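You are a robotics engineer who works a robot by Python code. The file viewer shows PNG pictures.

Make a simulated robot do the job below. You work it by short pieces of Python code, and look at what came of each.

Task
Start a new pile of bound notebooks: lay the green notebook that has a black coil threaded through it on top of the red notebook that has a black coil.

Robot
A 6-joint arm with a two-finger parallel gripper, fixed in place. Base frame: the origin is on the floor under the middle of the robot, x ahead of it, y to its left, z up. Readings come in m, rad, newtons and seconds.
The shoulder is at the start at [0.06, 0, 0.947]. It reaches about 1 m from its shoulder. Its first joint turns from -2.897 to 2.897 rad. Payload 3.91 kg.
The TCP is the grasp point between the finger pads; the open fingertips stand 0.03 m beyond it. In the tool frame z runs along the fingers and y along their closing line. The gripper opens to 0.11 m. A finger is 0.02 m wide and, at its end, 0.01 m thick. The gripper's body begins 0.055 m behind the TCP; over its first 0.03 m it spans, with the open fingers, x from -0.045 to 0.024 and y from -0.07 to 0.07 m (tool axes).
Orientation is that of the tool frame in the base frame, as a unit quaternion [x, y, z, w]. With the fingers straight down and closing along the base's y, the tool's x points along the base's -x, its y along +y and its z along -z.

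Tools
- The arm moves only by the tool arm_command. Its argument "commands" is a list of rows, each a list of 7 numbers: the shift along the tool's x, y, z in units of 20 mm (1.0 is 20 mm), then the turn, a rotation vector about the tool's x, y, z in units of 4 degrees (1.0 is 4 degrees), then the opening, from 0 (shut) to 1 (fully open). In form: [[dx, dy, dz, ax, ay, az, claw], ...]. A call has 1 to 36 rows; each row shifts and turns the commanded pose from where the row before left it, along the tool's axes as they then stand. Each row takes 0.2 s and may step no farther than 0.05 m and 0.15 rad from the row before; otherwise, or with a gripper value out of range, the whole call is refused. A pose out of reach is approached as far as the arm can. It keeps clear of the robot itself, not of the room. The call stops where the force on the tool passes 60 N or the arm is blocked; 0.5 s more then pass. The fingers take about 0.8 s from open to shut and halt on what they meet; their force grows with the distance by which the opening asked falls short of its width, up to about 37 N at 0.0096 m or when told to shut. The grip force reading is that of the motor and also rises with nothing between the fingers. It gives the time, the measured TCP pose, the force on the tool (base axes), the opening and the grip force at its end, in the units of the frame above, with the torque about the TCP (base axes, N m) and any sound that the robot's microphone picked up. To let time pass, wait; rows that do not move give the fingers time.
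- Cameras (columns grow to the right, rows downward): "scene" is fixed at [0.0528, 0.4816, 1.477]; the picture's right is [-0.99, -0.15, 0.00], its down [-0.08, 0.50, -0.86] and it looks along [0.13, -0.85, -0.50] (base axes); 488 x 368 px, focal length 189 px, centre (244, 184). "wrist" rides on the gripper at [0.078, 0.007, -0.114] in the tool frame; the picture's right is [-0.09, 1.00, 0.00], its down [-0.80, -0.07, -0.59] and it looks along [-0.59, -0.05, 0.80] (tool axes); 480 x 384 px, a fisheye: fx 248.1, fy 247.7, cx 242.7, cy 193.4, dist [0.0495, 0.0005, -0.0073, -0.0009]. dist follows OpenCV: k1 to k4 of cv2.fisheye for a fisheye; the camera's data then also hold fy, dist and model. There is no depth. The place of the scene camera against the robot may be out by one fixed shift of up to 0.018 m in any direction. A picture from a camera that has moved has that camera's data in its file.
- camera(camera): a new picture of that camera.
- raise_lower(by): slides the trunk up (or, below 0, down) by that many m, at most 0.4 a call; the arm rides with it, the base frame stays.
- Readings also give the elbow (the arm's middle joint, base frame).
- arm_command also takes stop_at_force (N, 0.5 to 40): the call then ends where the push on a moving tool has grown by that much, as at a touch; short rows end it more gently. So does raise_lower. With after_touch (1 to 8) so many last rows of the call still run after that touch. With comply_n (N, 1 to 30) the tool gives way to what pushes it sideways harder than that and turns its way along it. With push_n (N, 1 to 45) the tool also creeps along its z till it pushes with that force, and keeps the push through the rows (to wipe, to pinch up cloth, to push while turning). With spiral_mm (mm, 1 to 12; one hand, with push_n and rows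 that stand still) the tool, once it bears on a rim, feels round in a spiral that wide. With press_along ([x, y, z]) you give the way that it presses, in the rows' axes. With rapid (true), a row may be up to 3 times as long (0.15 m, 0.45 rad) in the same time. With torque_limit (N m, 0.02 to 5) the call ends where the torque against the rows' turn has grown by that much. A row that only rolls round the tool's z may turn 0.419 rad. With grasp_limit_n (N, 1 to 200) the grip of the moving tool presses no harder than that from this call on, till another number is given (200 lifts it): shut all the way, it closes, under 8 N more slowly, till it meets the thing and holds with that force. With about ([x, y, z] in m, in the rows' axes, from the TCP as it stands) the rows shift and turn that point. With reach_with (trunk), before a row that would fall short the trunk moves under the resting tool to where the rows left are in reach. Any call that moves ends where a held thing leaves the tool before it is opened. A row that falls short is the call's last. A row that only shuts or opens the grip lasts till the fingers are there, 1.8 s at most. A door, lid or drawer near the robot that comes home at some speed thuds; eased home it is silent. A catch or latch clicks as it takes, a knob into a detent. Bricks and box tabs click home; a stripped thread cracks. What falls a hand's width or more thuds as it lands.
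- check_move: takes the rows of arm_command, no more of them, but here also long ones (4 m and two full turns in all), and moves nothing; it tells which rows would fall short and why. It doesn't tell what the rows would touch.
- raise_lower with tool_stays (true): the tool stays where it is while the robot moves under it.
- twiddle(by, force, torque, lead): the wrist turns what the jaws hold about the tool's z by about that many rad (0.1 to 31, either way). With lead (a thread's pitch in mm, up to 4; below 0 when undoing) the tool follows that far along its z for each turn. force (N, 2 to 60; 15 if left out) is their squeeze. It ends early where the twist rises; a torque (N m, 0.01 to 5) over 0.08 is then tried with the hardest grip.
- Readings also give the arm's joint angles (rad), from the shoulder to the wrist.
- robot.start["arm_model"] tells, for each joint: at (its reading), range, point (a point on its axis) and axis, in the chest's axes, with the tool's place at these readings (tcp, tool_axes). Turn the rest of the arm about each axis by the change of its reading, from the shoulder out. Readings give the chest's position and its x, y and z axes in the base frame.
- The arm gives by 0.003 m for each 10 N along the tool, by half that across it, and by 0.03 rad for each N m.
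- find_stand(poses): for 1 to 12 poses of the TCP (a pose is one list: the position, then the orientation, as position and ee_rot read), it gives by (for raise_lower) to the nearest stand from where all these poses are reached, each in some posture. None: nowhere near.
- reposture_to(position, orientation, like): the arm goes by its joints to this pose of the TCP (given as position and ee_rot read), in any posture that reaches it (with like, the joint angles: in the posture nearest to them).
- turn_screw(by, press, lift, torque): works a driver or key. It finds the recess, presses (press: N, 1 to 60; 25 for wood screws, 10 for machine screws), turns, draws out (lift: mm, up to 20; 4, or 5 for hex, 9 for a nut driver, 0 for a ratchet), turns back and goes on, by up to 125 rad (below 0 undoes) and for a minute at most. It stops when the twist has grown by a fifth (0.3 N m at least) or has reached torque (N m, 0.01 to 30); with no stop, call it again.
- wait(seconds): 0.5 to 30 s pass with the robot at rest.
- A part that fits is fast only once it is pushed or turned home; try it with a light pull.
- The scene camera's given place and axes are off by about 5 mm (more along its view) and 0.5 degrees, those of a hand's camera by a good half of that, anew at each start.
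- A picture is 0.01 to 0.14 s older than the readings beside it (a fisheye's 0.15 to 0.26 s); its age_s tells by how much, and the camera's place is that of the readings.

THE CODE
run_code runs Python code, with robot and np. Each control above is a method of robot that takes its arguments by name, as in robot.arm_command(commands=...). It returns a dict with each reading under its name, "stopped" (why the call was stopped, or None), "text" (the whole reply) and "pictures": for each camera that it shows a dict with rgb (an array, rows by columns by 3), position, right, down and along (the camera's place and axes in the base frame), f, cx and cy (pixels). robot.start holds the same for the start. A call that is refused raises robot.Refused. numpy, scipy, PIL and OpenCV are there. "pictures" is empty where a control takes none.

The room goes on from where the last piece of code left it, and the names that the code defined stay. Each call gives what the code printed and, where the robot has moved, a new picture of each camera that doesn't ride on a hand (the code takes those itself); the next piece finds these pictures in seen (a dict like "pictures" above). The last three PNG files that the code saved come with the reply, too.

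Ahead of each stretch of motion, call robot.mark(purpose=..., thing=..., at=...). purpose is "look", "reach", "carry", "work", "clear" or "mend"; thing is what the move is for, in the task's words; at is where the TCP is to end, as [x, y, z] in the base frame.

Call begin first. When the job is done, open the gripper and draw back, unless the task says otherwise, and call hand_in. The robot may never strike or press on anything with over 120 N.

Request:
begin()

```text
The code runs in /workdir/runs/start0.
t: 0.0
position: [0.3285, -0.4342, 0.9609]
ee_rot: [0.0, 1.0, 0.002, 0.0]
wrist_force: [0.0, -0.8, 0.0]
ft_torque: [-0.02, 0.02, -0.02]
gripper_width: 0.1103
grasp_force: 0.0
joint angles: [0.89, 0.557, 0.0, 1.368, 0.0, 1.216, -0.89]
elbow: [0.1754, -0.1436, 1.3415]
trunk travel left (down, up): [-0.362, 0.178]
chest position: [0.0012, -0.0014, 0.9479]
chest axes: [[1.0, -0.0002, -0.0005], [0.0002, 1.0, 0.0014], [0.0005, -0.0014, 1.0]]
at 0 s; pictures: scene
```

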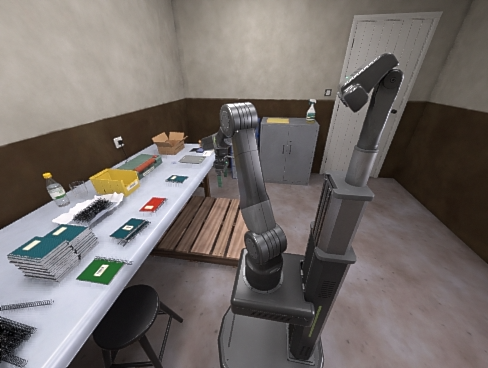

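```python
from PIL import Image
import cv2
print(robot.start.keys())
print(robot.start['arm_model'])
s=robot.camera(camera='scene')
p=s['pictures']['scene']
print({k:v for k,v in p.items() if k!='rgb'})
im=Image.fromarray(p['rgb'])
im.crop((0,120,244,368)).resize((1220,1240),Image.LANCZOS).save('a.png')
w=robot.camera(camera='wrist')['pictures']['wrist']
print({k:v for k,v in w.items() if k!='rgb'})
Image.fromarray(w['rgb']).resize((960,768),Image.LANCZOS).save('w.png')
```

```text
dict_keys(['stopped', 'text', 't', 'position', 'ee_rot', 'wrist_force', 'ft_torque', 'gripper_width', 'grasp_force', 'joint angles', 'elbow', 'trunk travel left (down, up)', 'chest position', 'chest axes', 'pictures', 'arm_model'])
{'at': [0.88977, 0.55589, 0.0, 1.36851, -0.00035, 1.21684, -0.88942], 'range': [[-2.86234, 2.86234], [-1.46608, 2.05949], [0.0, 0.0], [0.03491, 2.6529], [-2.86234, 2.86234], [-2.00713, 2.00713], [-3.00197, 3.00197]], 'point': [[0.0596, 0.001, -0.1799], [0.0595, 0.0013, 0.0001], [0.1024, -0.0515, 0.1098], [0.1755, -0.1415, 0.392], [0.2327, -0.2121, 0.3053], [0.3267, -0.4316, 0.2209], [0.3267, -0.4318, 0.1509]], 'axis': [[0.0005, -0.0014, -1.0], [0.7769, 0.6296, -0.0005], [0.0, 0.0, 0.0], [0.7769, 0.6296, -0.0005], [0.5908, -0.7293, -0.3451], [0.7769, 0.6297, -0.0008], [0.0004, -0.0018, -1.0]], 'slides': [False, False, False, False, False, False, False], 'tcp': [0.3268, -0.432, 0.0159], 'tool_axes': [[-1.0, 0.0003, -0.0004], [0.0003, 1.0, -0.0018], [0.0004, -0.0018, -1.0]]}
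{'position': array([0.0528, 0.4816, 1.477 ]), 'right': array([-0.9884, -0.1521,  0.    ]), 'down': array([-0.0764,  0.4967, -0.8645]), 'along': array([ 0.1315, -0.8545, -0.5026]), 'f': 189.4, 'cx': 244.0, 'cy': 184.0, 'age_s': 0.043}
{'position': array([ 0.251 , -0.4279,  1.0752]), 'right': array([8.870e-02, 9.961e-01, 9.000e-04]), 'down': array([ 0.8007, -0.0718,  0.5948]), 'along': array([ 0.5925, -0.052 , -0.8039]), 'f': 248.1, 'cx': 242.7, 'cy': 193.4, 'fy': 247.7, 'dist': array([ 0.0495,  0.0005, -0.0073, -0.0009]), 'model': 'fisheye', 'age_s': 0.217}
at 0 s; pictures: a.png, w.png
```

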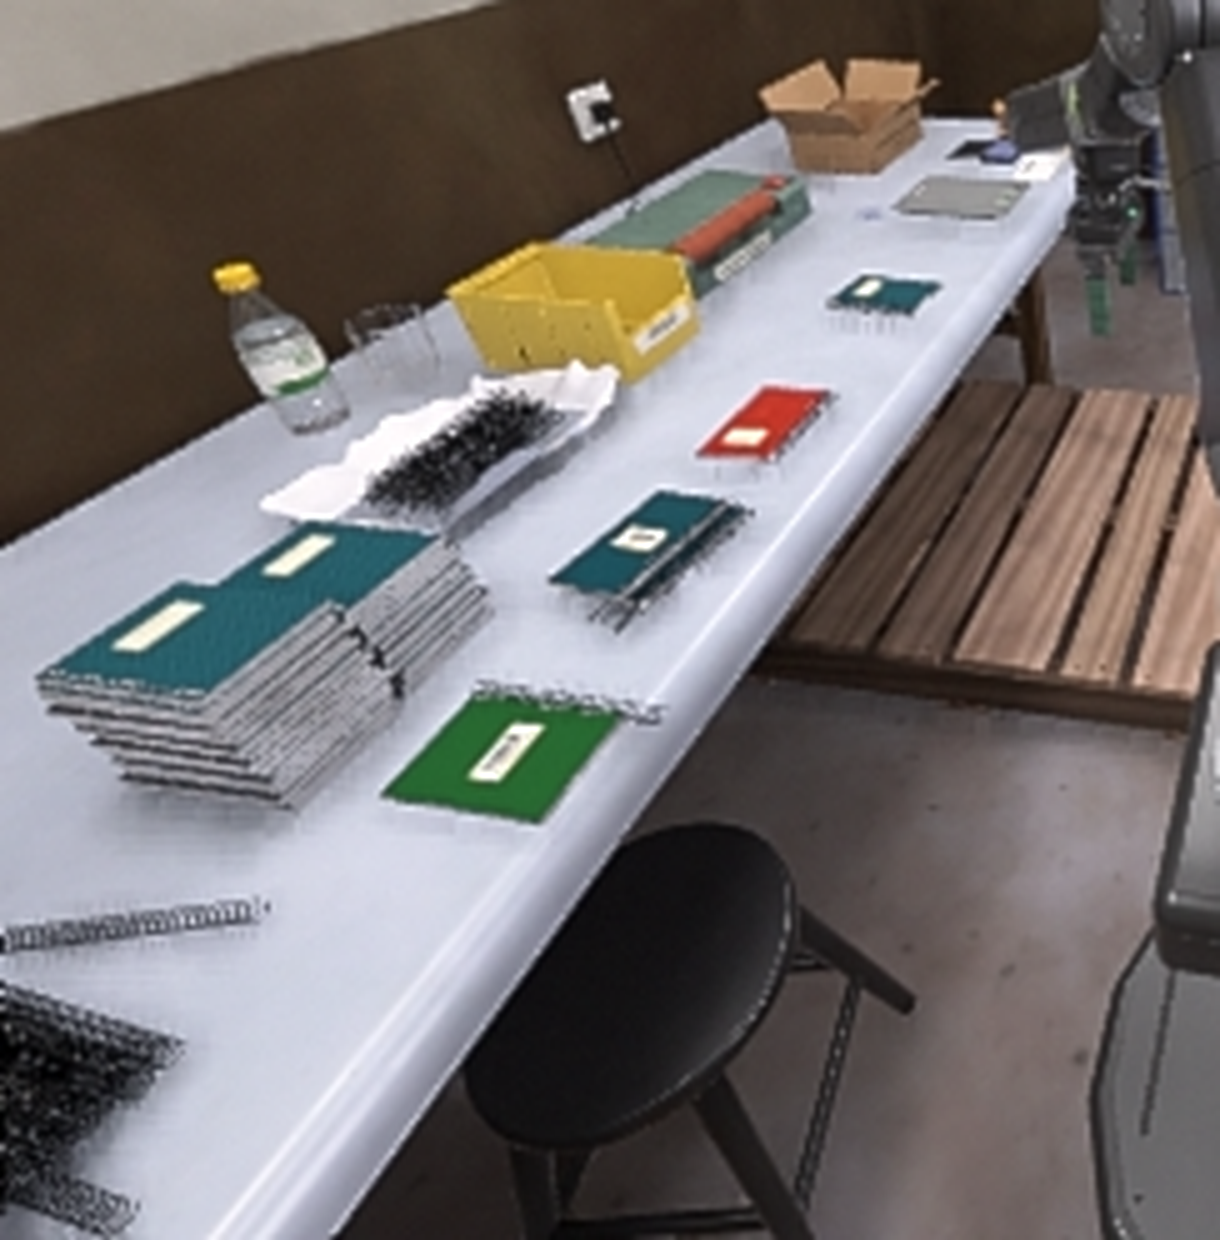

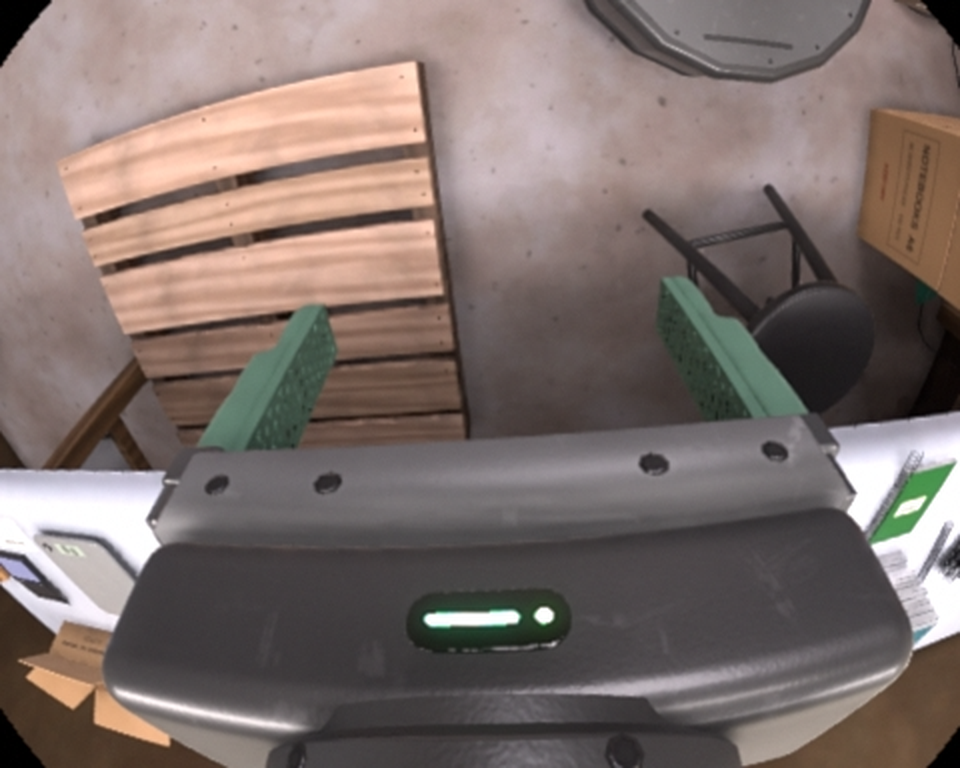

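```python
from scipy.spatial.transform import Rotation as Rot
def avg(cam,n=8):
    ps=[robot.camera(camera=cam)['pictures'][cam] for _ in range(n)]
    q=dict(ps[-1]); q['rgb']=np.mean([x['rgb'].astype(float) for x in ps],0).round().astype(np.uint8); return q
def ray(p,u,v):
    if p.get('model')=='fisheye':
        K=np.array([[p['f'],0,p['cx']],[0,p['fy'],p['cy']],[0,0,1.]])
        xd,yd=(u-p['cx'])/p['f'],(v-p['cy'])/p['fy']
        td=np.hypot(xd,yd); k=p['dist']; t=td
        for _ in range(30):
            t=td/(1+k[0]*t**2+k[1]*t**4+k[2]*t**6+k[3]*t**8)
        d=np.sin(t)*(xd/td*p['right']+yd/td*p['down'])+np.cos(t)*p['along']
    else:
        d=(u-p['cx'])/p['f']*p['right']+(v-p['cy'])/p['f']*p['down']+p['along']
    return d/np.linalg.norm(d)
def proj(p,X):
    d=np.array(X)-p['position']; x,y,z=d@p['right'],d@p['down'],d@p['along']
    if p.get('model')=='fisheye':
        r=np.hypot(x,y); t=np.arctan2(r,z); k=p['dist']
        td=t*(1+k[0]*t**2+k[1]*t**4+k[2]*t**6+k[3]*t**8)
        return np.array([p['cx']+p['f']*td*x/r,p['cy']+p['fy']*td*y/r])
    return np.array([p['cx']+p['f']*x/z,p['cy']+p['f']*y/z])
def onz(p,u,v,z):
    d=ray(p,u,v); return p['position']+d*(z-p['position'][2])/d[2]
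def tri(*obs):
    A=np.zeros((3,3));b=np.zeros(3)
    for p,u,v in obs:
        d=ray(p,u,v);M=np.eye(3)-np.outer(d,d);A+=M;b+=M@p['position']
    X=np.linalg.solve(A,b)
    return X,[np.linalg.norm(np.cross(X-p['position'],ray(p,u,v))) for p,u,v in obs]
def zoom(p,box,sc,name):
    Image.fromarray(p['rgb']).crop(box).resize(((box[2]-box[0])*sc,(box[3]-box[1])*sc),Image.BICUBIC).save(name)
S0=avg('scene');W0=avg('wrist')
print(robot.camera(camera='scene')['text'])
zoom(S0,(65,240,145,300),14,'a.png')
zoom(S0,(100,165,200,255),12,'b.png')
zoom(W0,(410,200,480,300),12,'w.png')
```

```text
taken
at 0 s; pictures: a.png, b.png, w.png
```

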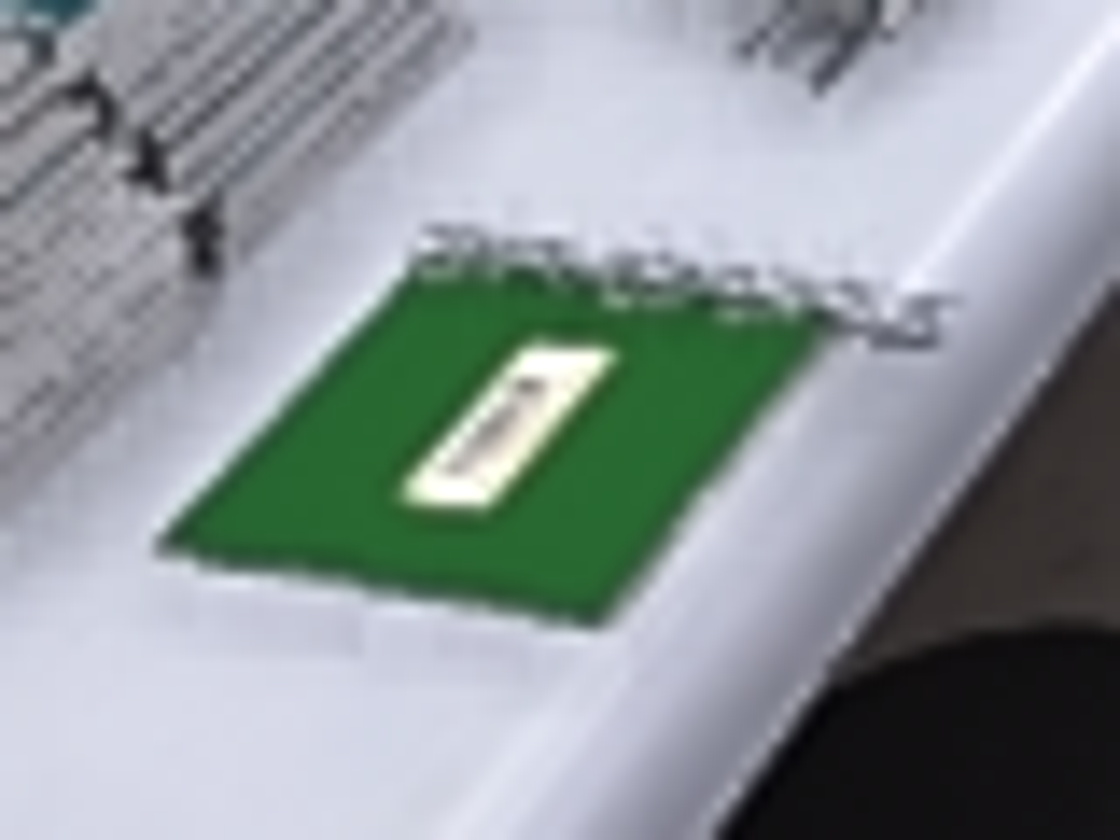

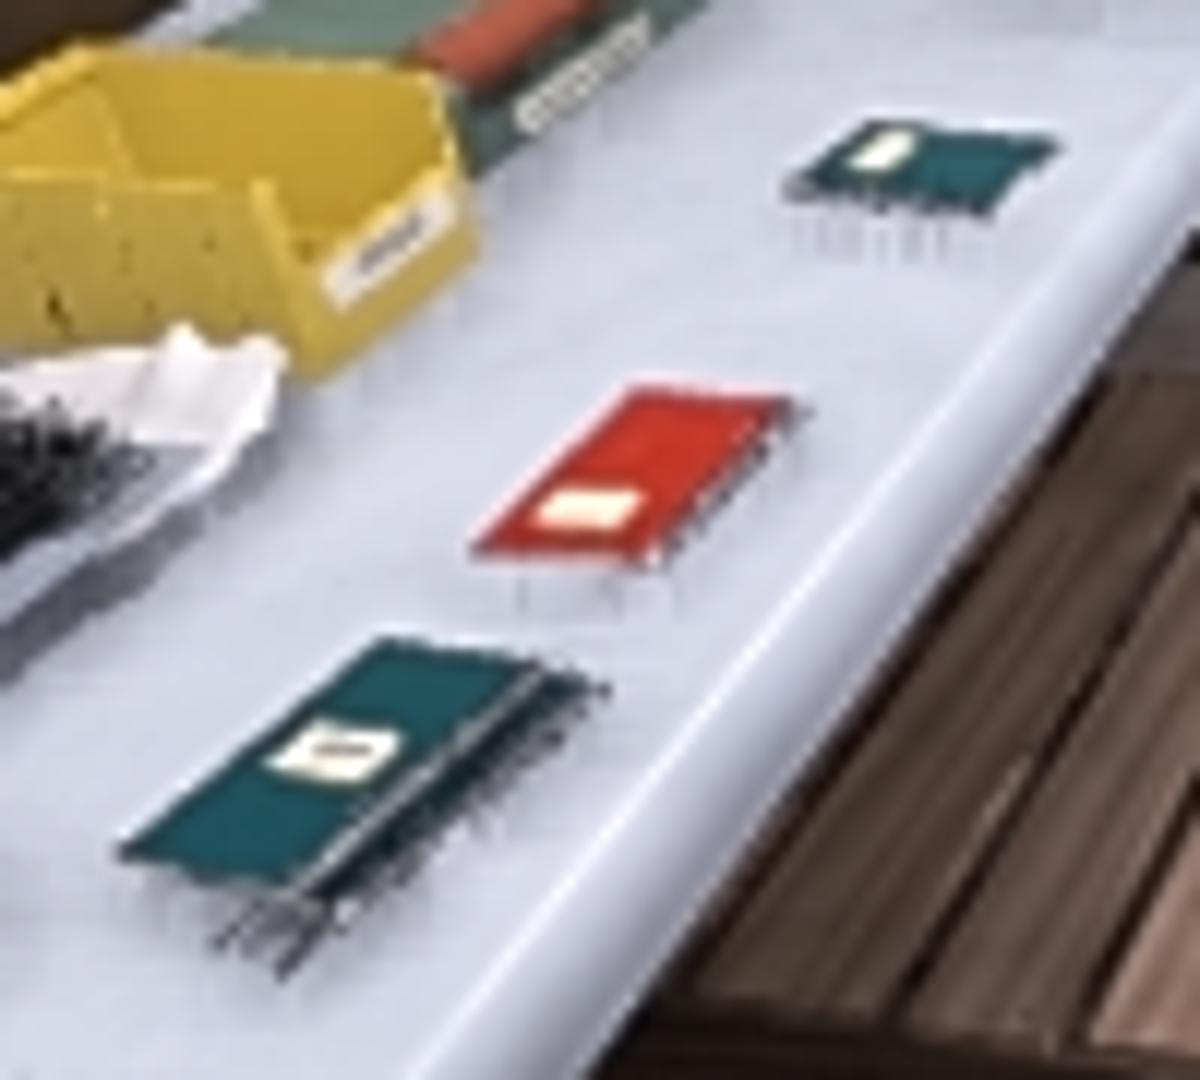

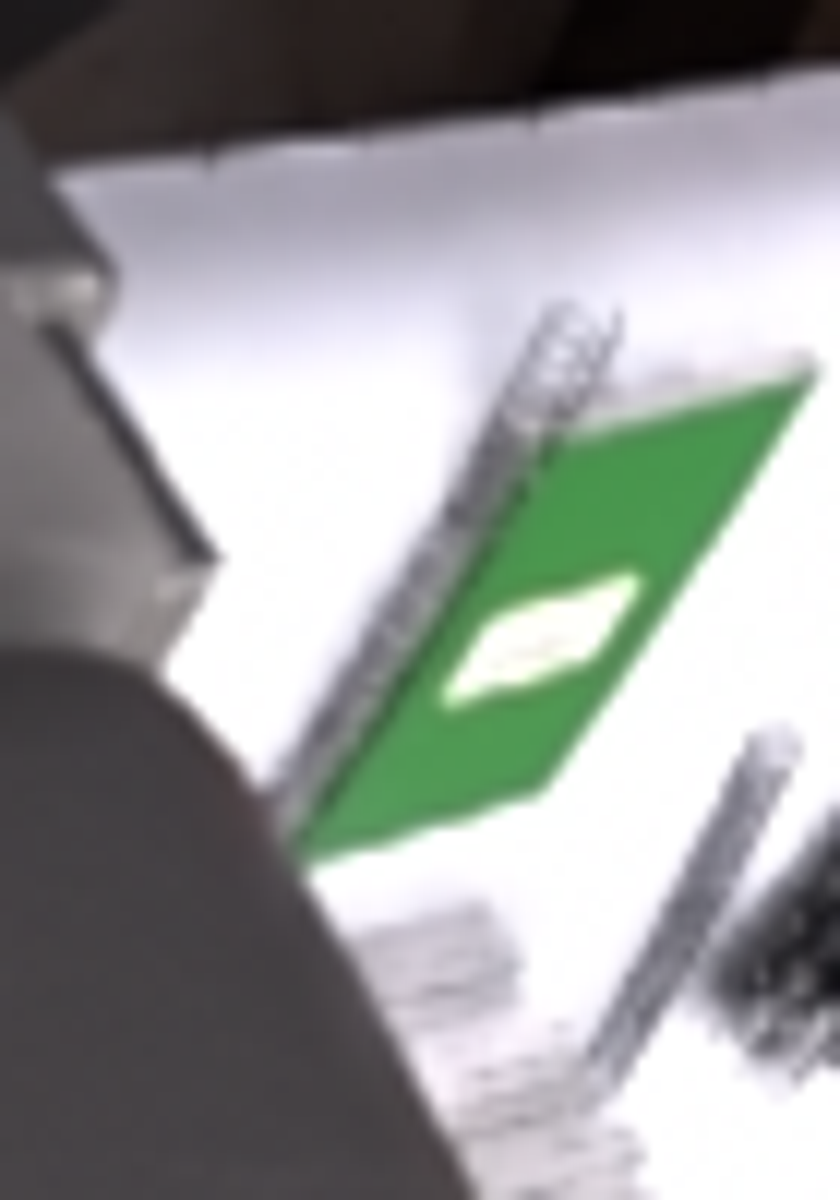

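```python
sc={'A':(415,262),'B':(825,325),'C':(605,628),'D':(158,547),'L':(508,427)}
wc={'A':(300,870),'B':(555,445),'C':(815,372),'D':(540,795),'L':(541,641)}
for k in sc:
    print(k,tri((S0,65+sc[k][0]/14,240+sc[k][1]/14),(W0,410+wc[k][0]/12,200+wc[k][1]/12)))
for z in (0.74,0.76,0.78):
    print(z)
    for k in sc: print(' g',k,onz(S0,65+sc[k][0]/14,240+sc[k][1]/14,z).round(3))
    for u,v in [(632,387),(795,400),(640,560),(472,552)]: print(' r',onz(S0,100+u/12,165+v/12,z).round(3))
    for u,v in [(385,638),(535,660),(280,885),(115,855)]: print(' t',onz(S0,100+u/12,165+v/12,z).round(3))
    for u,v in [(870,122),(1062,140),(990,212),(785,190)]: print(' t2',onz(S0,100+u/12,165+v/12,z).round(3))
```

```text
A (array([0.77616503, 0.03895019, 0.78179138]), [np.float64(0.0017533369713733052), np.float64(0.001753336971373391)])
B (array([0.64013124, 0.03653867, 0.77830315]), [np.float64(0.00017412001495228167), np.float64(0.0001741200149523356)])
C (array([0.64237941, 0.12750246, 0.77005882]), [np.float64(0.002095282694906411), np.float64(0.002095282694906457)])
D (array([0.78271446, 0.12703588, 0.77190129]), [np.float64(0.0006020571373610378), np.float64(0.0006020571373608999)])
L (array([0.7119741 , 0.07980187, 0.77483811]), [np.float64(0.0006428802614402998), np.float64(0.0006428802614401648)])
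0.74
 g A [0.822 0.011 0.74 ]
 g B [0.672 0.012 0.74 ]
 g C [0.665 0.113 0.74 ]
 g D [0.815 0.111 0.74 ]
 g L [0.744 0.06  0.74 ]
 r [ 0.842 -0.495  0.74 ]
 r [ 0.742 -0.497  0.74 ]
 r [ 0.748 -0.349  0.74 ]
 r [ 0.838 -0.342  0.74 ]
 t [ 0.838 -0.274  0.74 ]
 t [ 0.755 -0.27   0.74 ]
 t [ 0.777 -0.12   0.74 ]
 t [ 0.86  -0.125  0.74 ]
 t2 [ 0.863 -0.826  0.74 ]
 t2 [ 0.719 -0.821  0.74 ]
 t2 [ 0.725 -0.719  0.74 ]
 t2 [ 0.872 -0.726  0.74 ]
0.76
 g A [0.801 0.024 0.76 ]
 g B [0.655 0.025 0.76 ]
 g C [0.648 0.123 0.76 ]
 g D [0.794 0.121 0.76 ]
 g L [0.725 0.072 0.76 ]
 r [ 0.82  -0.469  0.76 ]
 r [ 0.724 -0.471  0.76 ]
 r [ 0.729 -0.327  0.76 ]
 r [ 0.817 -0.32   0.76 ]
 t [ 0.817 -0.253  0.76 ]
 t [ 0.736 -0.25   0.76 ]
 t [ 0.757 -0.103  0.76 ]
 t [ 0.838 -0.108  0.76 ]
 t2 [ 0.841 -0.791  0.76 ]
 t2 [ 0.701 -0.786  0.76 ]
 t2 [ 0.707 -0.686  0.76 ]
 t2 [ 0.85  -0.693  0.76 ]
0.78
 g A [0.781 0.037 0.78 ]
 g B [0.638 0.038 0.78 ]
 g C [0.631 0.133 0.78 ]
 g D [0.773 0.131 0.78 ]
 g L [0.706 0.083 0.78 ]
 r [ 0.799 -0.442  0.78 ]
 r [ 0.705 -0.444  0.78 ]
 r [ 0.711 -0.304  0.78 ]
 r [ 0.795 -0.298  0.78 ]
 t [ 0.796 -0.233  0.78 ]
 t [ 0.717 -0.229  0.78 ]
 t [ 0.737 -0.087  0.78 ]
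 t [ 0.816 -0.092  0.78 ]
 t2 [ 0.819 -0.755  0.78 ]
 t2 [ 0.683 -0.75   0.78 ]
 t2 [ 0.689 -0.654  0.78 ]
 t2 [ 0.828 -0.66   0.78 ]
at 0 s; pictures: none, as the robot has not moved
```

```python
from scipy.spatial.transform import Slerp
from scipy.interpolate import CubicSpline, PchipInterpolator
last=robot.start
R0=Rot.from_quat(robot.start['ee_rot']);P0=np.array(robot.start['position'])
camT={k:R0.inv().apply(W0[k]) for k in('right','down','along')};camT['position']=R0.inv().apply(W0['position']-P0)
def vcam(P,R):
    q=dict(W0)
    for k in('right','down','along'): q[k]=R.apply(camT[k])
    q['position']=np.array(P)+R.apply(camT['position']);return q
Rd=Rot.from_quat([0,1,0,0])
def Ryaw(deg): return Rot.from_euler('z',deg,degrees=True)*Rd
red=np.array([[0.804,-0.449,.775],[0.71,-0.451,.775],[0.715,-0.31,.775],[0.80,-0.304,.775]])
grn=np.array([[0.786,0.034,.775],[0.642,0.035,.775],[0.636,0.131,.775],[0.778,0.129,.775]])
tiles=[]
for P in [(0.60,-0.07,0.96),(0.62,-0.15,0.97),(0.65,-0.22,0.97),(0.66,-0.15,0.95)]:
    c=vcam(P,Rd);im=W0['rgb'].copy()
    for poly,col in((red,(255,0,0)),(grn,(0,255,0))):
        cv2.polylines(im,[np.array([proj(c,X) for X in poly]).round().astype(np.int32)],True,col,1)
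    tiles.append(im)
Image.fromarray(np.vstack([np.hstack(tiles[:2]),np.hstack(tiles[2:])])).save('a.png')
print(robot.find_stand(poses=[[0.71,0.08,0.795,0,1,0,0],[0.76,-0.38,0.80,*Ryaw(90).as_quat()],[0.76,-0.38,0.88,*Ryaw(90).as_quat()]])['text'])
```

```text
by: None
at 0 s; pictures: scene, a.png
```

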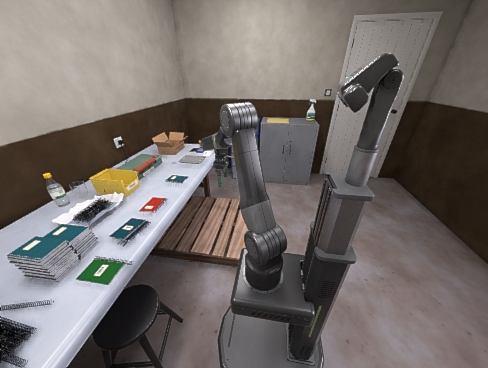

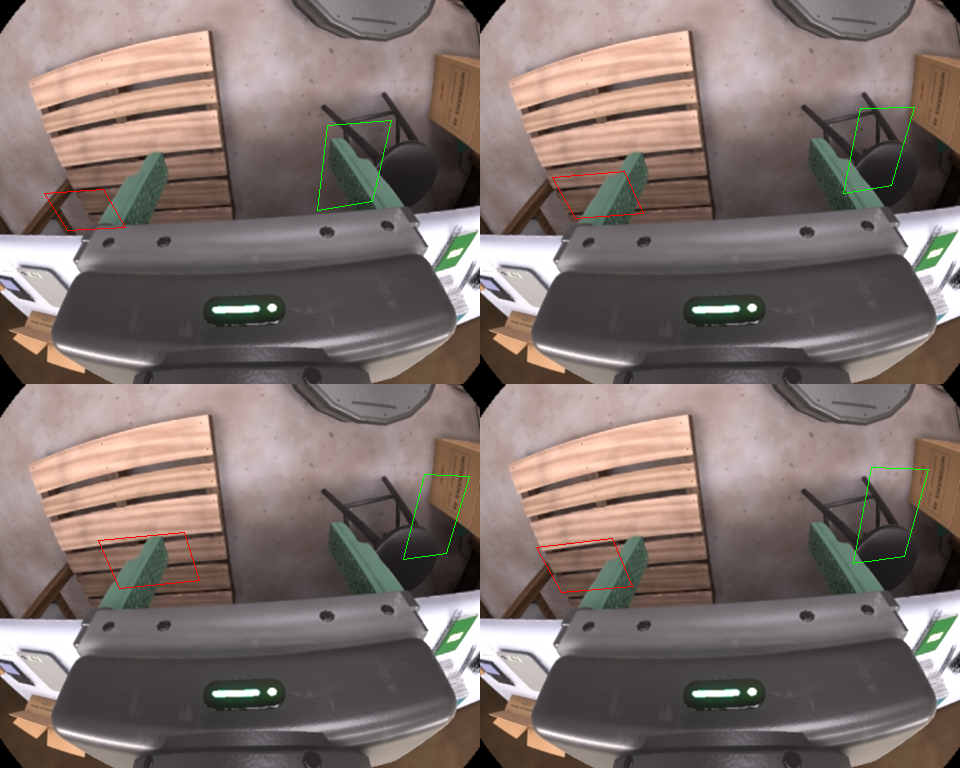

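```python
def Rg(yaw,lean):
    # lean>0: fingers point towards +x (before yaw)
    return Rot.from_euler('z',yaw,degrees=True)*Rot.from_euler('y',-lean,degrees=True)*Rd
print(Rg(0,20).as_matrix().round(2))
for lean in (0,10,15,20,25,30):
    out=[]
    for yaw,l in((-90,lean),(90,-lean)):
        a=robot.find_stand(poses=[[0.71,0.08,0.795,*Rg(0,l).as_quat()],[0.71,0.08,0.88,*Rg(0,l).as_quat()]])['text']
        b=robot.find_stand(poses=[[0.76,-0.38,0.80,*Rg(yaw,l).as_quat()],[0.76,-0.38,0.85,*Rg(yaw,l).as_quat()]])['text']
        out.append((yaw,a,b))
    print(lean,out)
for x in (0.70,0.72,0.73,0.74,0.75,0.76):
    print(x,robot.find_stand(poses=[[x,-0.38,0.80,*Rg(90,0).as_quat()]])['text'])
# stacks
for u,v in [(290,808),(395,715),(490,610),(120,780)]:
    print('stack base',onz(S0,u/5,120+v/5,0.768).round(3))
for z in (0.83,0.85,0.87):
    print(z,[onz(S0,u/5,120+v/5,z).round(3) for u,v in [(205,695),(335,600),(40,680),(440,535)]])
```

```text
[[-0.94  0.    0.34]
 [ 0.    1.    0.  ]
 [-0.34  0.   -0.94]]
0 [(-90, 'by: 0.1', 'by: None'), (90, 'by: 0.1', 'by: None')]
10 [(-90, 'by: 0.0', 'by: None'), (90, 'by: 0.1', 'by: None')]
15 [(-90, 'by: 0.0', 'by: None'), (90, 'by: 0.1', 'by: None')]
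20 [(-90, 'by: 0.0', 'by: None'), (90, 'by: 0.0', 'by: None')]
25 [(-90, 'by: 0.0', 'by: None'), (90, 'by: 0.0', 'by: None')]
30 [(-90, 'by: 0.0', 'by: None'), (90, 'by: None', 'by: None')]
0.7 by: 0.0
0.72 by: None
0.73 by: None
0.74 by: None
0.75 by: None
0.76 by: None
stack base [0.848 0.146 0.768]
stack base [0.842 0.059 0.768]
stack base [ 0.857 -0.059  0.768]
stack base [1.008 0.146 0.768]
0.83 [array([0.942, 0.103, 0.83 ]), array([ 0.934, -0.001,  0.83 ]), array([1.091, 0.111, 0.83 ]), array([ 0.912, -0.089,  0.83 ])]
0.85 [array([0.914, 0.114, 0.85 ]), array([0.907, 0.014, 0.85 ]), array([1.059, 0.122, 0.85 ]), array([ 0.886, -0.071,  0.85 ])]
0.87 [array([0.887, 0.126, 0.87 ]), array([0.879, 0.029, 0.87 ]), array([1.027, 0.134, 0.87 ]), array([ 0.859, -0.054,  0.87 ])]
at 0 s; pictures: scene
```

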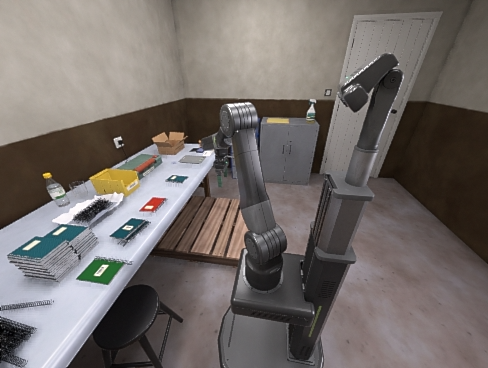

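```python
AM=robot.start['arm_model']
def rows_between(poses,P,R,claws):
    rows=[]
    for (P1,R1),c in zip(poses,claws):
        d=R.inv().apply(np.array(P1)-P)/0.02
        a=(R.inv()*R1).as_rotvec()/np.radians(4)
        rows.append([*map(float,d),*map(float,a),float(c)]);P,R=np.array(P1),R1
    return rows
def chk(*poses):
    P=np.array(last['position']);R=Rot.from_quat(last['ee_rot'])
    return robot.check_move(commands=rows_between(poses,P,R,[1]*len(poses)))['text']
def wdist(P,R,zs=0.948):
    W=np.array(P)-0.205*R.apply([0,0,1]);return np.linalg.norm(W-np.array([0.0607,0,zs]))
for lean in (0,10,20,30,40,45):
    R=Rg(-90,lean);P=[0.76,-0.38,0.80]
    print(lean,round(wdist(P,R),3),chk(([0.6,-0.38,0.88],R),(P,R)))
for x in (0.70,0.72,0.73,0.74,0.75,0.76):
    R=Rg(90,0);P=[x,-0.38,0.80]
    print(x,round(wdist(P,R),3),chk(([0.6,-0.38,0.88],R),(P,R)))
print(chk(([0.71,0.08,0.9],Rd),([0.71,0.08,0.795],Rd)))
```

```text
0 0.798 would fall short: row 2 (row 2: joint 3 at its end (1 is at the shoulder); short by 0.009 m and 0.0 rad; no clear posture reaches the last pose from here; it does with the tool turned by [0.0, -0.524, 0.0] rad about the base axes; with reach_with the robot looks for a place from which the rows are in reach)
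10 0.781 every row is in reach
20 0.766 every row is in reach
30 0.753 every row is in reach
40 0.742 every row is in reach
45 0.738 every row is in reach
0.7 0.746 every row is in reach
0.72 0.763 every row is in reach
0.73 0.772 every row is in reach
0.74 0.78 every row is in reach
0.75 0.789 every row is in reach
0.76 0.798 would fall short: row 2 (row 2: joint 3 at its end (1 is at the shoulder); short by 0.009 m and 0.0 rad; no clear posture reaches the last pose from here; it does with the tool turned by [0.0, -0.524, 0.0] rad about the base axes; with reach_with the robot looks for a place from which the rows are in reach)
every row is in reach
at 0 s; pictures: scene
```

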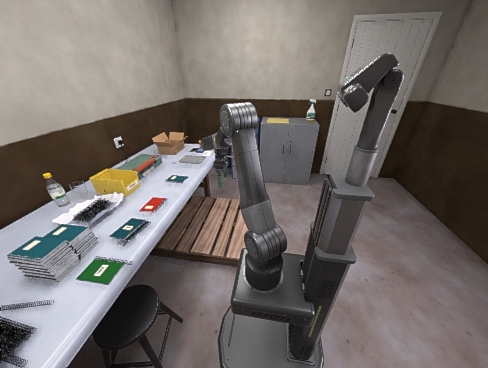

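```python
def cur(): return np.array(last['position']),Rot.from_quat(last['ee_rot'])
def plan(pts,R1,claw0,claw1=None,step=0.04,astep=0.11,start=None,rspan=(0,1),nmin=2):
    P,R=start if start is not None else cur()
    if claw1 is None: claw1=claw0
    K=np.vstack([P]+[np.array(p,float) for p in pts])
    s=np.r_[0,np.cumsum(np.linalg.norm(np.diff(K,axis=0),axis=1)+1e-9)];s/=s[-1]
    f=PchipInterpolator(s,K);sl=Slerp([0,1],Rot.concatenate([R,R1]))
    for n in range(nmin,37):
        t=np.arange(n+1)/n
        u=0.35*t+0.65*(3*t**2-2*t**3)
        X=f(u);ur=np.clip((u-rspan[0])/(rspan[1]-rspan[0]),0,1);Rs=sl(ur)
        if np.linalg.norm(np.diff(X,axis=0),axis=1).max()<=step and np.diff(ur).max()*(R.inv()*R1).magnitude()<=astep: break
    poses=[(X[i],Rs[i]) for i in range(1,n+1)]
    return rows_between(poses,P,R,np.clip(claw0+(claw1-claw0)*u[1:],0,1)),poses
def run(rows,**kw):
    global last
    last=robot.arm_command(commands=rows,**kw);print(last['text']);return last
robot.mark(purpose='reach',thing='green notebook with a black coil',at=[0.63,-0.20,0.96])
rows,_=plan([[0.63,-0.20,0.96]],Rd,1.0,step=0.045)
print(len(rows),robot.check_move(commands=rows)['text'])
run(rows)
import time
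time.sleep(0.3)
W1=avg('wrist');print(W1['position'],W1['age_s'])
zoom(W1,(0,0,480,260),3,'w.png')
```

```text
12 every row is in reach
t: 3.6
position: [0.6272, -0.1984, 0.9602]
ee_rot: [0.0, 1.0, 0.002, -0.001]
wrist_force: [-0.6, 0.1, -0.1]
ft_torque: [-0.01, -0.02, 0.03]
gripper_width: 0.1103
grasp_force: 0.0
joint angles: [0.229, 0.749, 0.0, 1.047, 0.002, 1.346, -0.229]
elbow: [0.3116, -0.0571, 1.2994]
joints allow a turn about the tool's z of: [3.142, -2.793]
trunk travel left (down, up): [-0.362, 0.178]
chest position: [0.0027, -0.001, 0.9476]
chest axes: [[1.0, 0.0, -0.0015], [0.0, 1.0, 0.0006], [0.0015, -0.0006, 1.0]]
[ 0.5484 -0.1915  1.075 ] 0.21
at 4 s; pictures: scene, w.png
```

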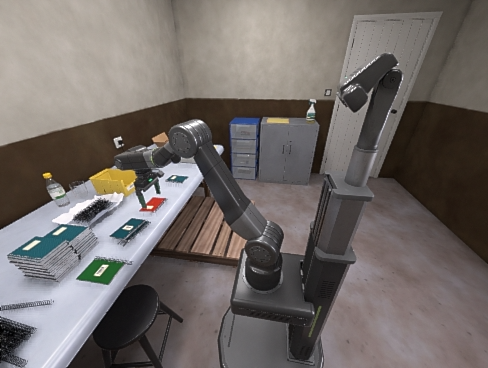

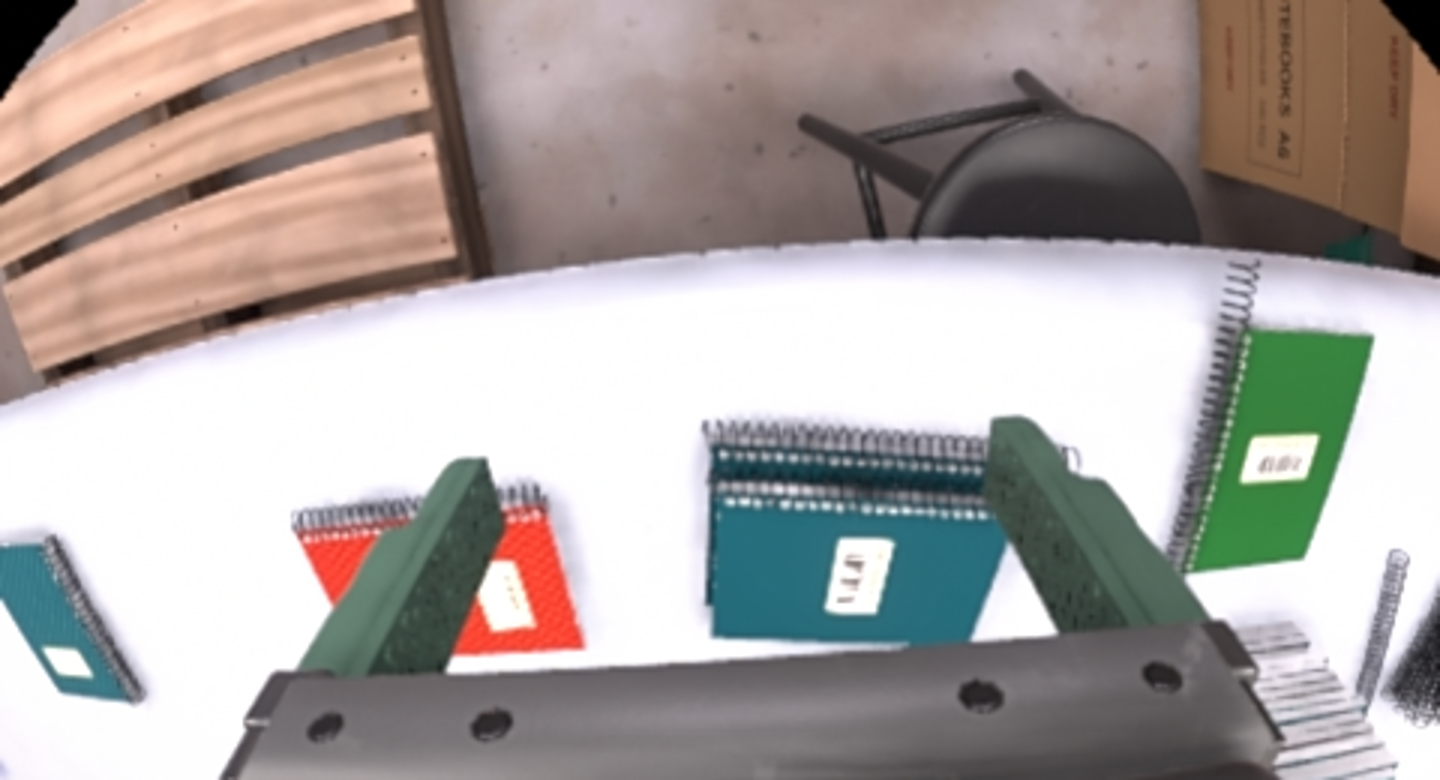

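```python
zoom(W1,(85,145,205,225),11,'a.png')
zoom(W1,(380,78,470,200),10,'b.png')
zoom(W1,(225,125,370,225),9,'w.png')
```

```text
at 4 s; pictures: a.png, b.png, w.png
```

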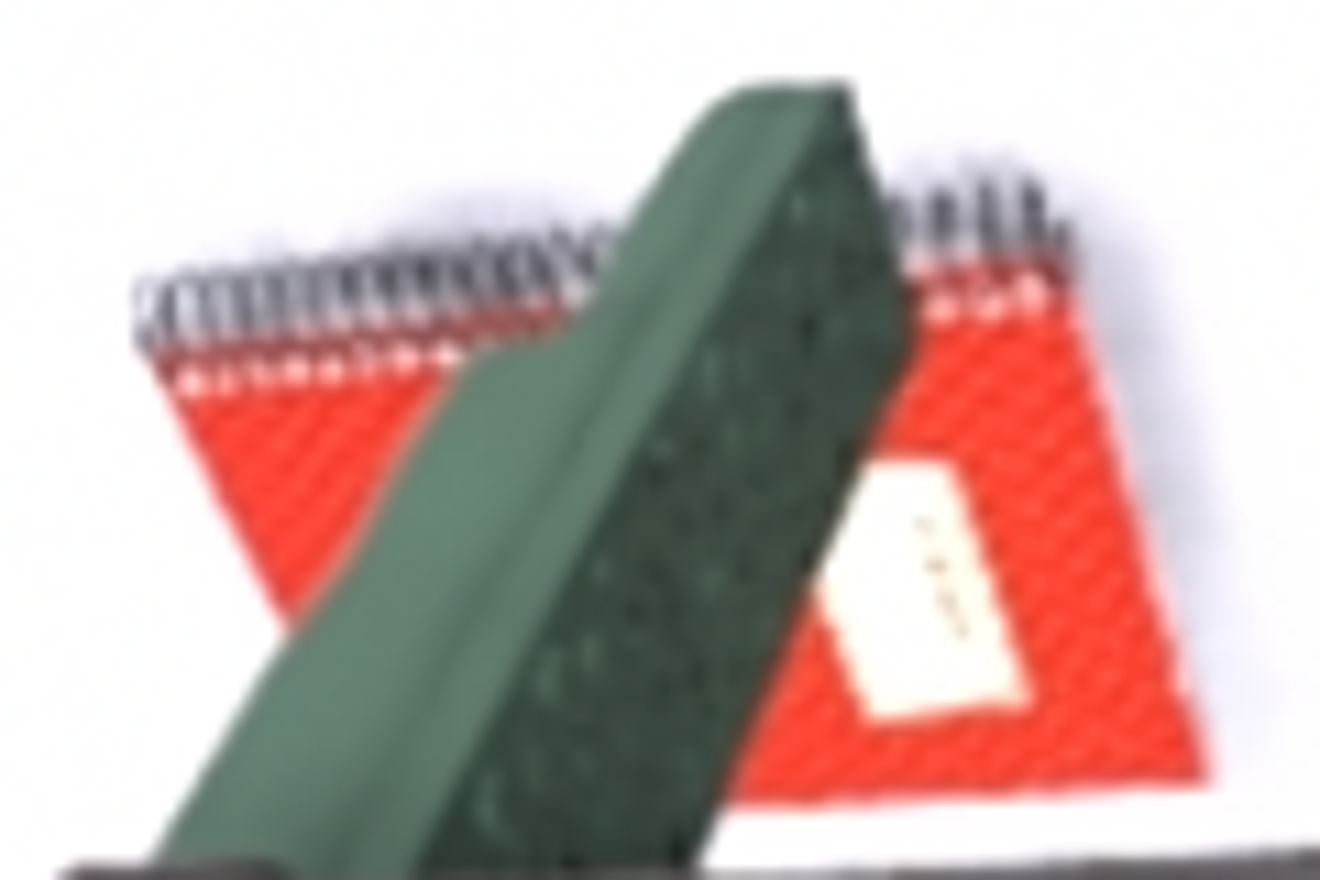

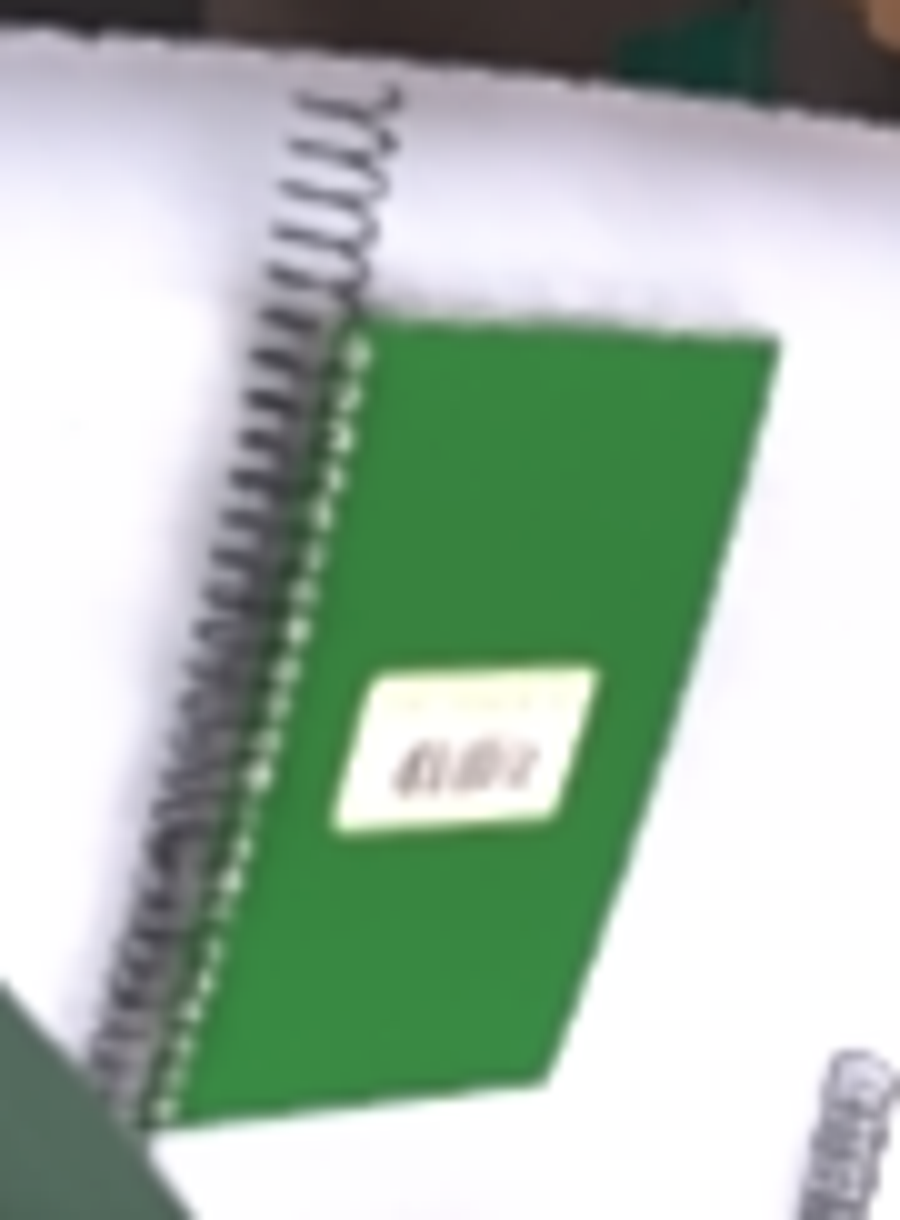

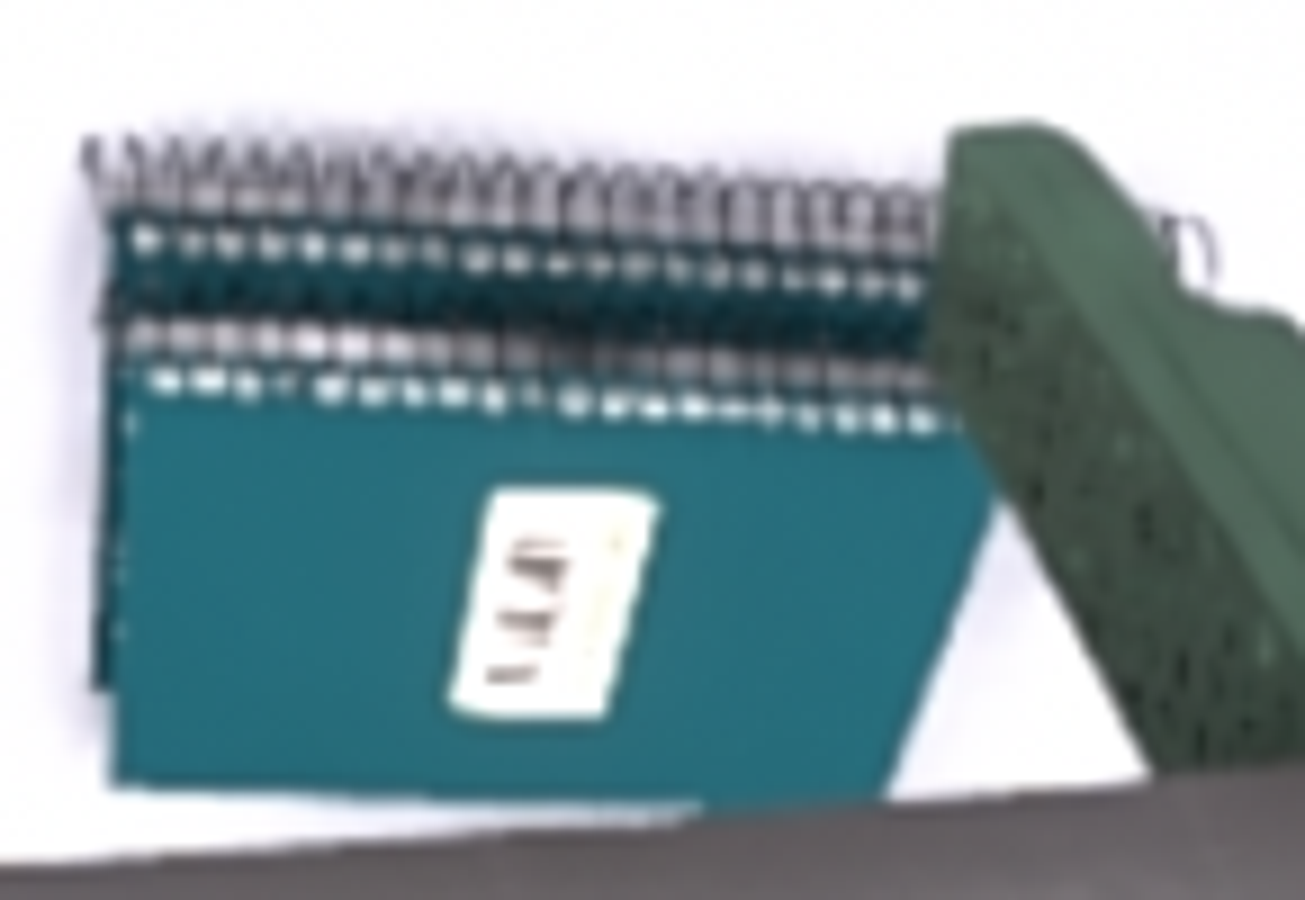

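```python
g1={'A':(135,1137),'B':(335,316),'C':(783,337),'D':(547,1085),'L':(467,747)}
def o_s(k): return (S0,65+sc[k][0]/14,240+sc[k][1]/14)
def o_w0(k): return (W0,410+wc[k][0]/12,200+wc[k][1]/12)
def o_w1(k): return (W1,380+g1[k][0]/10,78+g1[k][1]/10)
for k in g1:
    X,e=tri(o_s(k),o_w1(k));X2,e2=tri(o_w0(k),o_w1(k));X3,e3=tri(o_s(k),o_w0(k),o_w1(k))
    print(k,X.round(4),np.round(e,4),X2.round(4),np.round(e2,4),X3.round(4))
rs={'nl':(795,400),'nr':(640,560),'fr':(472,552)}
r1={'nl':(140,350),'nr':(1072,255),'fr':(1217,783)}
for k in rs:
    X,e=tri((S0,100+rs[k][0]/12,165+rs[k][1]/12),(W1,85+r1[k][0]/11,145+r1[k][1]/11));print(k,X.round(4),np.round(e,4))
def ortho(p,x0,x1,y0,y1,z,res=0.00025,grid=0.01):
    # rows: x increasing downward, cols: y increasing rightward
    xs=np.arange(x0,x1,res);ys=np.arange(y0,y1,res)
    Y,X=np.meshgrid(ys,xs);D=np.stack([X,Y,np.full_like(X,z)],-1)
    uv=proj(p,D)
    im=cv2.remap(p['rgb'],(uv[0]-0.5).astype(np.float32),(uv[1]-0.5).astype(np.float32),cv2.INTER_CUBIC)
    for x in np.arange(np.ceil(x0/grid)*grid,x1,grid):
        i=int(round((x-x0)/res));cv2.putText(im,'%.2f'%x,(0,i+4),0,0.4,(0,0,255),1)
        for y in np.arange(np.ceil(y0/grid)*grid,y1,grid):
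            j=int(round((y-y0)/res));cv2.circle(im,(j,i),1,(0,0,255),-1)
    for n,y in enumerate(np.arange(np.ceil(y0/grid)*grid,y1,grid)):
        j=int(round((y-y0)/res));cv2.putText(im,'%.2f'%y,(j-16,12+12*(n%2)),0,0.4,(0,0,255),1)
    return im
Image.fromarray(ortho(W1,0.67,0.83,-0.49,-0.27,0.775)).save('a.png')
Image.fromarray(ortho(W1,0.57,0.87,-0.01,0.17,0.775)).save('b.png')
```

```text
A [0.7817 0.0365 0.7804] [0.0012 0.0012] [0.7852 0.0438 0.7757] [0.0034 0.0034] [0.7792 0.038  0.781 ]
B [0.6421 0.0366 0.7782] [0.0017 0.0017] [0.6445 0.0407 0.7752] [0.0006 0.0006] [0.6417 0.0369 0.7782]
C [0.6406 0.1304 0.7738] [0.0032 0.0032] [0.6456 0.1333 0.7706] [0.0026 0.0026] [0.6423 0.1292 0.7722]
D [0.7806 0.129  0.776 ] [0.0021 0.0021] [0.7895 0.1363 0.7688] [0.002 0.002] [0.7823 0.1283 0.7739]
L [0.7108 0.0818 0.7782] [0.0021 0.0021] [0.717  0.0871 0.7723] [0.0017 0.0017] [0.712  0.0811 0.7764]
nl [ 0.7024 -0.4286  0.7885] [0.0069 0.0069]
nr [ 0.6999 -0.2857  0.7964] [0.0041 0.0041]
fr [ 0.787  -0.2849  0.793 ] [0.0038 0.0038]
at 4 s; pictures: a.png, b.png
```

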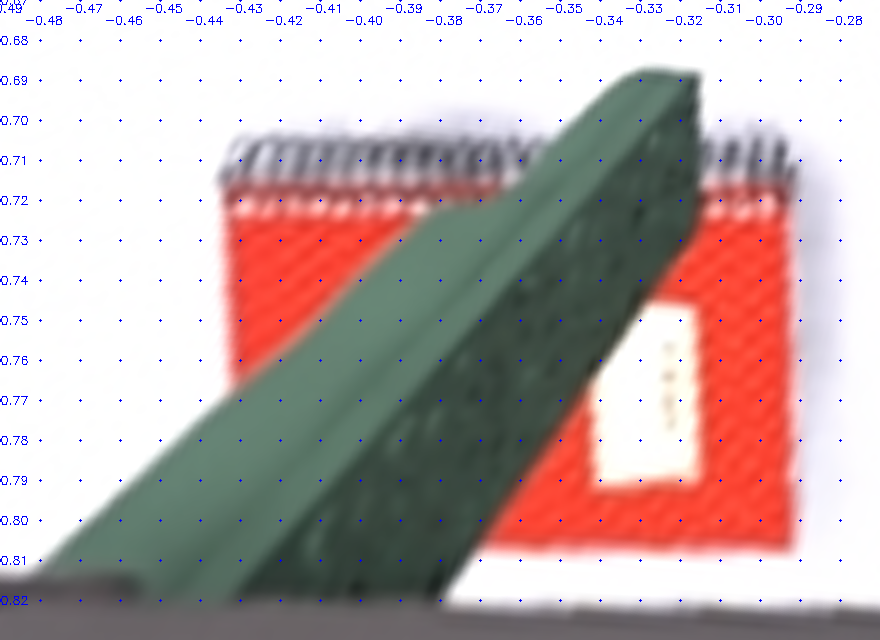

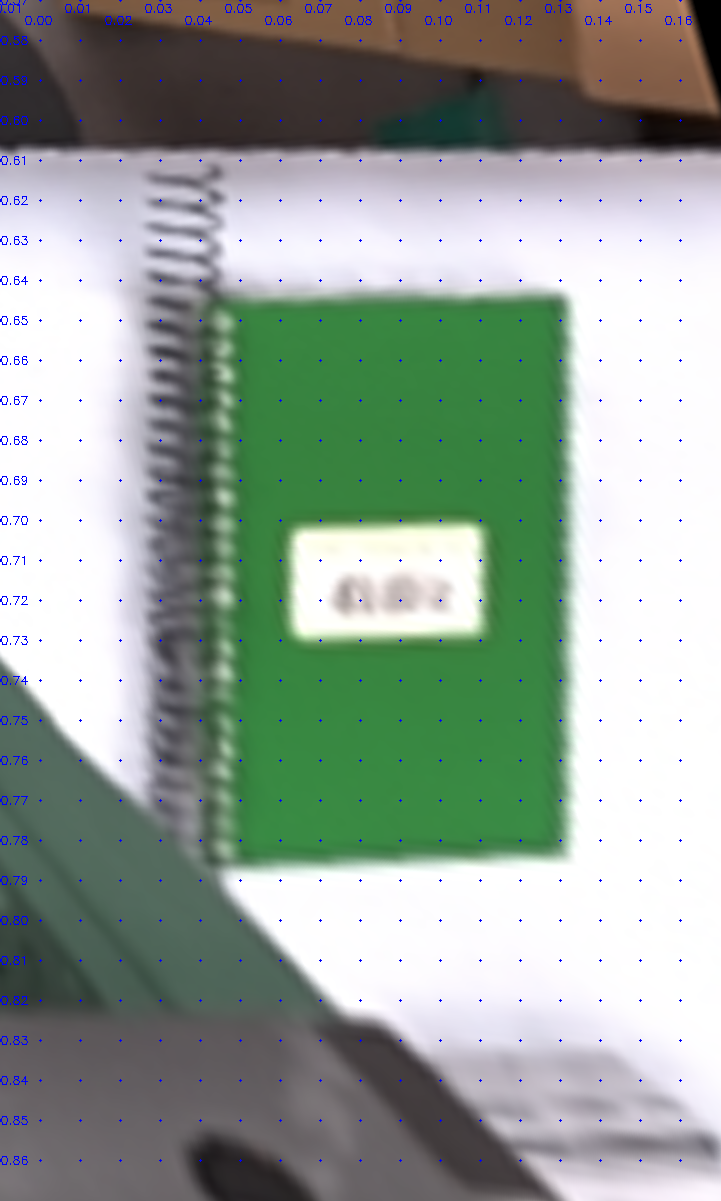

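```python
LEAN=-16
print(chk(([0.72,0.0825,0.86],Rg(0,LEAN)),([0.72,0.0825,0.798],Rg(0,LEAN)),([0.71,0.06,0.88],Rg(0,LEAN)),([0.73,-0.17,0.89],Rg(50,LEAN)),([0.776,-0.357,0.86],Rg(91,LEAN)),([0.778,-0.357,0.805],Rg(91,LEAN))))
rows,_=plan([[0.70,0.0,0.925],[0.72,0.0825,0.86]],Rg(0,LEAN),1.0,step=0.04)
c=robot.check_move(commands=rows)['text'];print(len(rows),c)
if 'every row' in c:
    robot.mark(purpose='reach',thing='green notebook with a black coil',at=[0.72,0.0825,0.86])
    run(rows);time.sleep(0.3)
    W2=avg('wrist');print(W2['position'])
    zoom(W2,(0,0,480,260),3,'w.png')
    Image.fromarray(ortho(W2,0.59,0.82,-0.01,0.17,0.776)).save('b.png')
```

```text
every row is in reach
11 every row is in reach
t: 6.9
position: [0.7199, 0.0823, 0.8577]
ee_rot: [0.0, 0.99, -0.005, -0.138]
wrist_force: [0.8, -0.3, 0.3]
ft_torque: [-0.06, -0.02, -0.01]
gripper_width: 0.1103
grasp_force: 0.1
joint angles: [-0.208, 1.143, 0.0, 0.602, 0.047, 1.667, 0.208]
elbow: [0.4253, 0.0752, 1.171]
joints allow a turn about the tool's z of: [2.793, -3.142]
trunk travel left (down, up): [-0.362, 0.178]
chest position: [0.002, 0.0006, 0.9479]
chest axes: [[1.0, 0.0, -0.0021], [0.0, 1.0, -0.0004], [0.0021, 0.0004, 1.0]]
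[0.677  0.0919 0.9874]
at 7 s; pictures: scene, w.png, b.png
```

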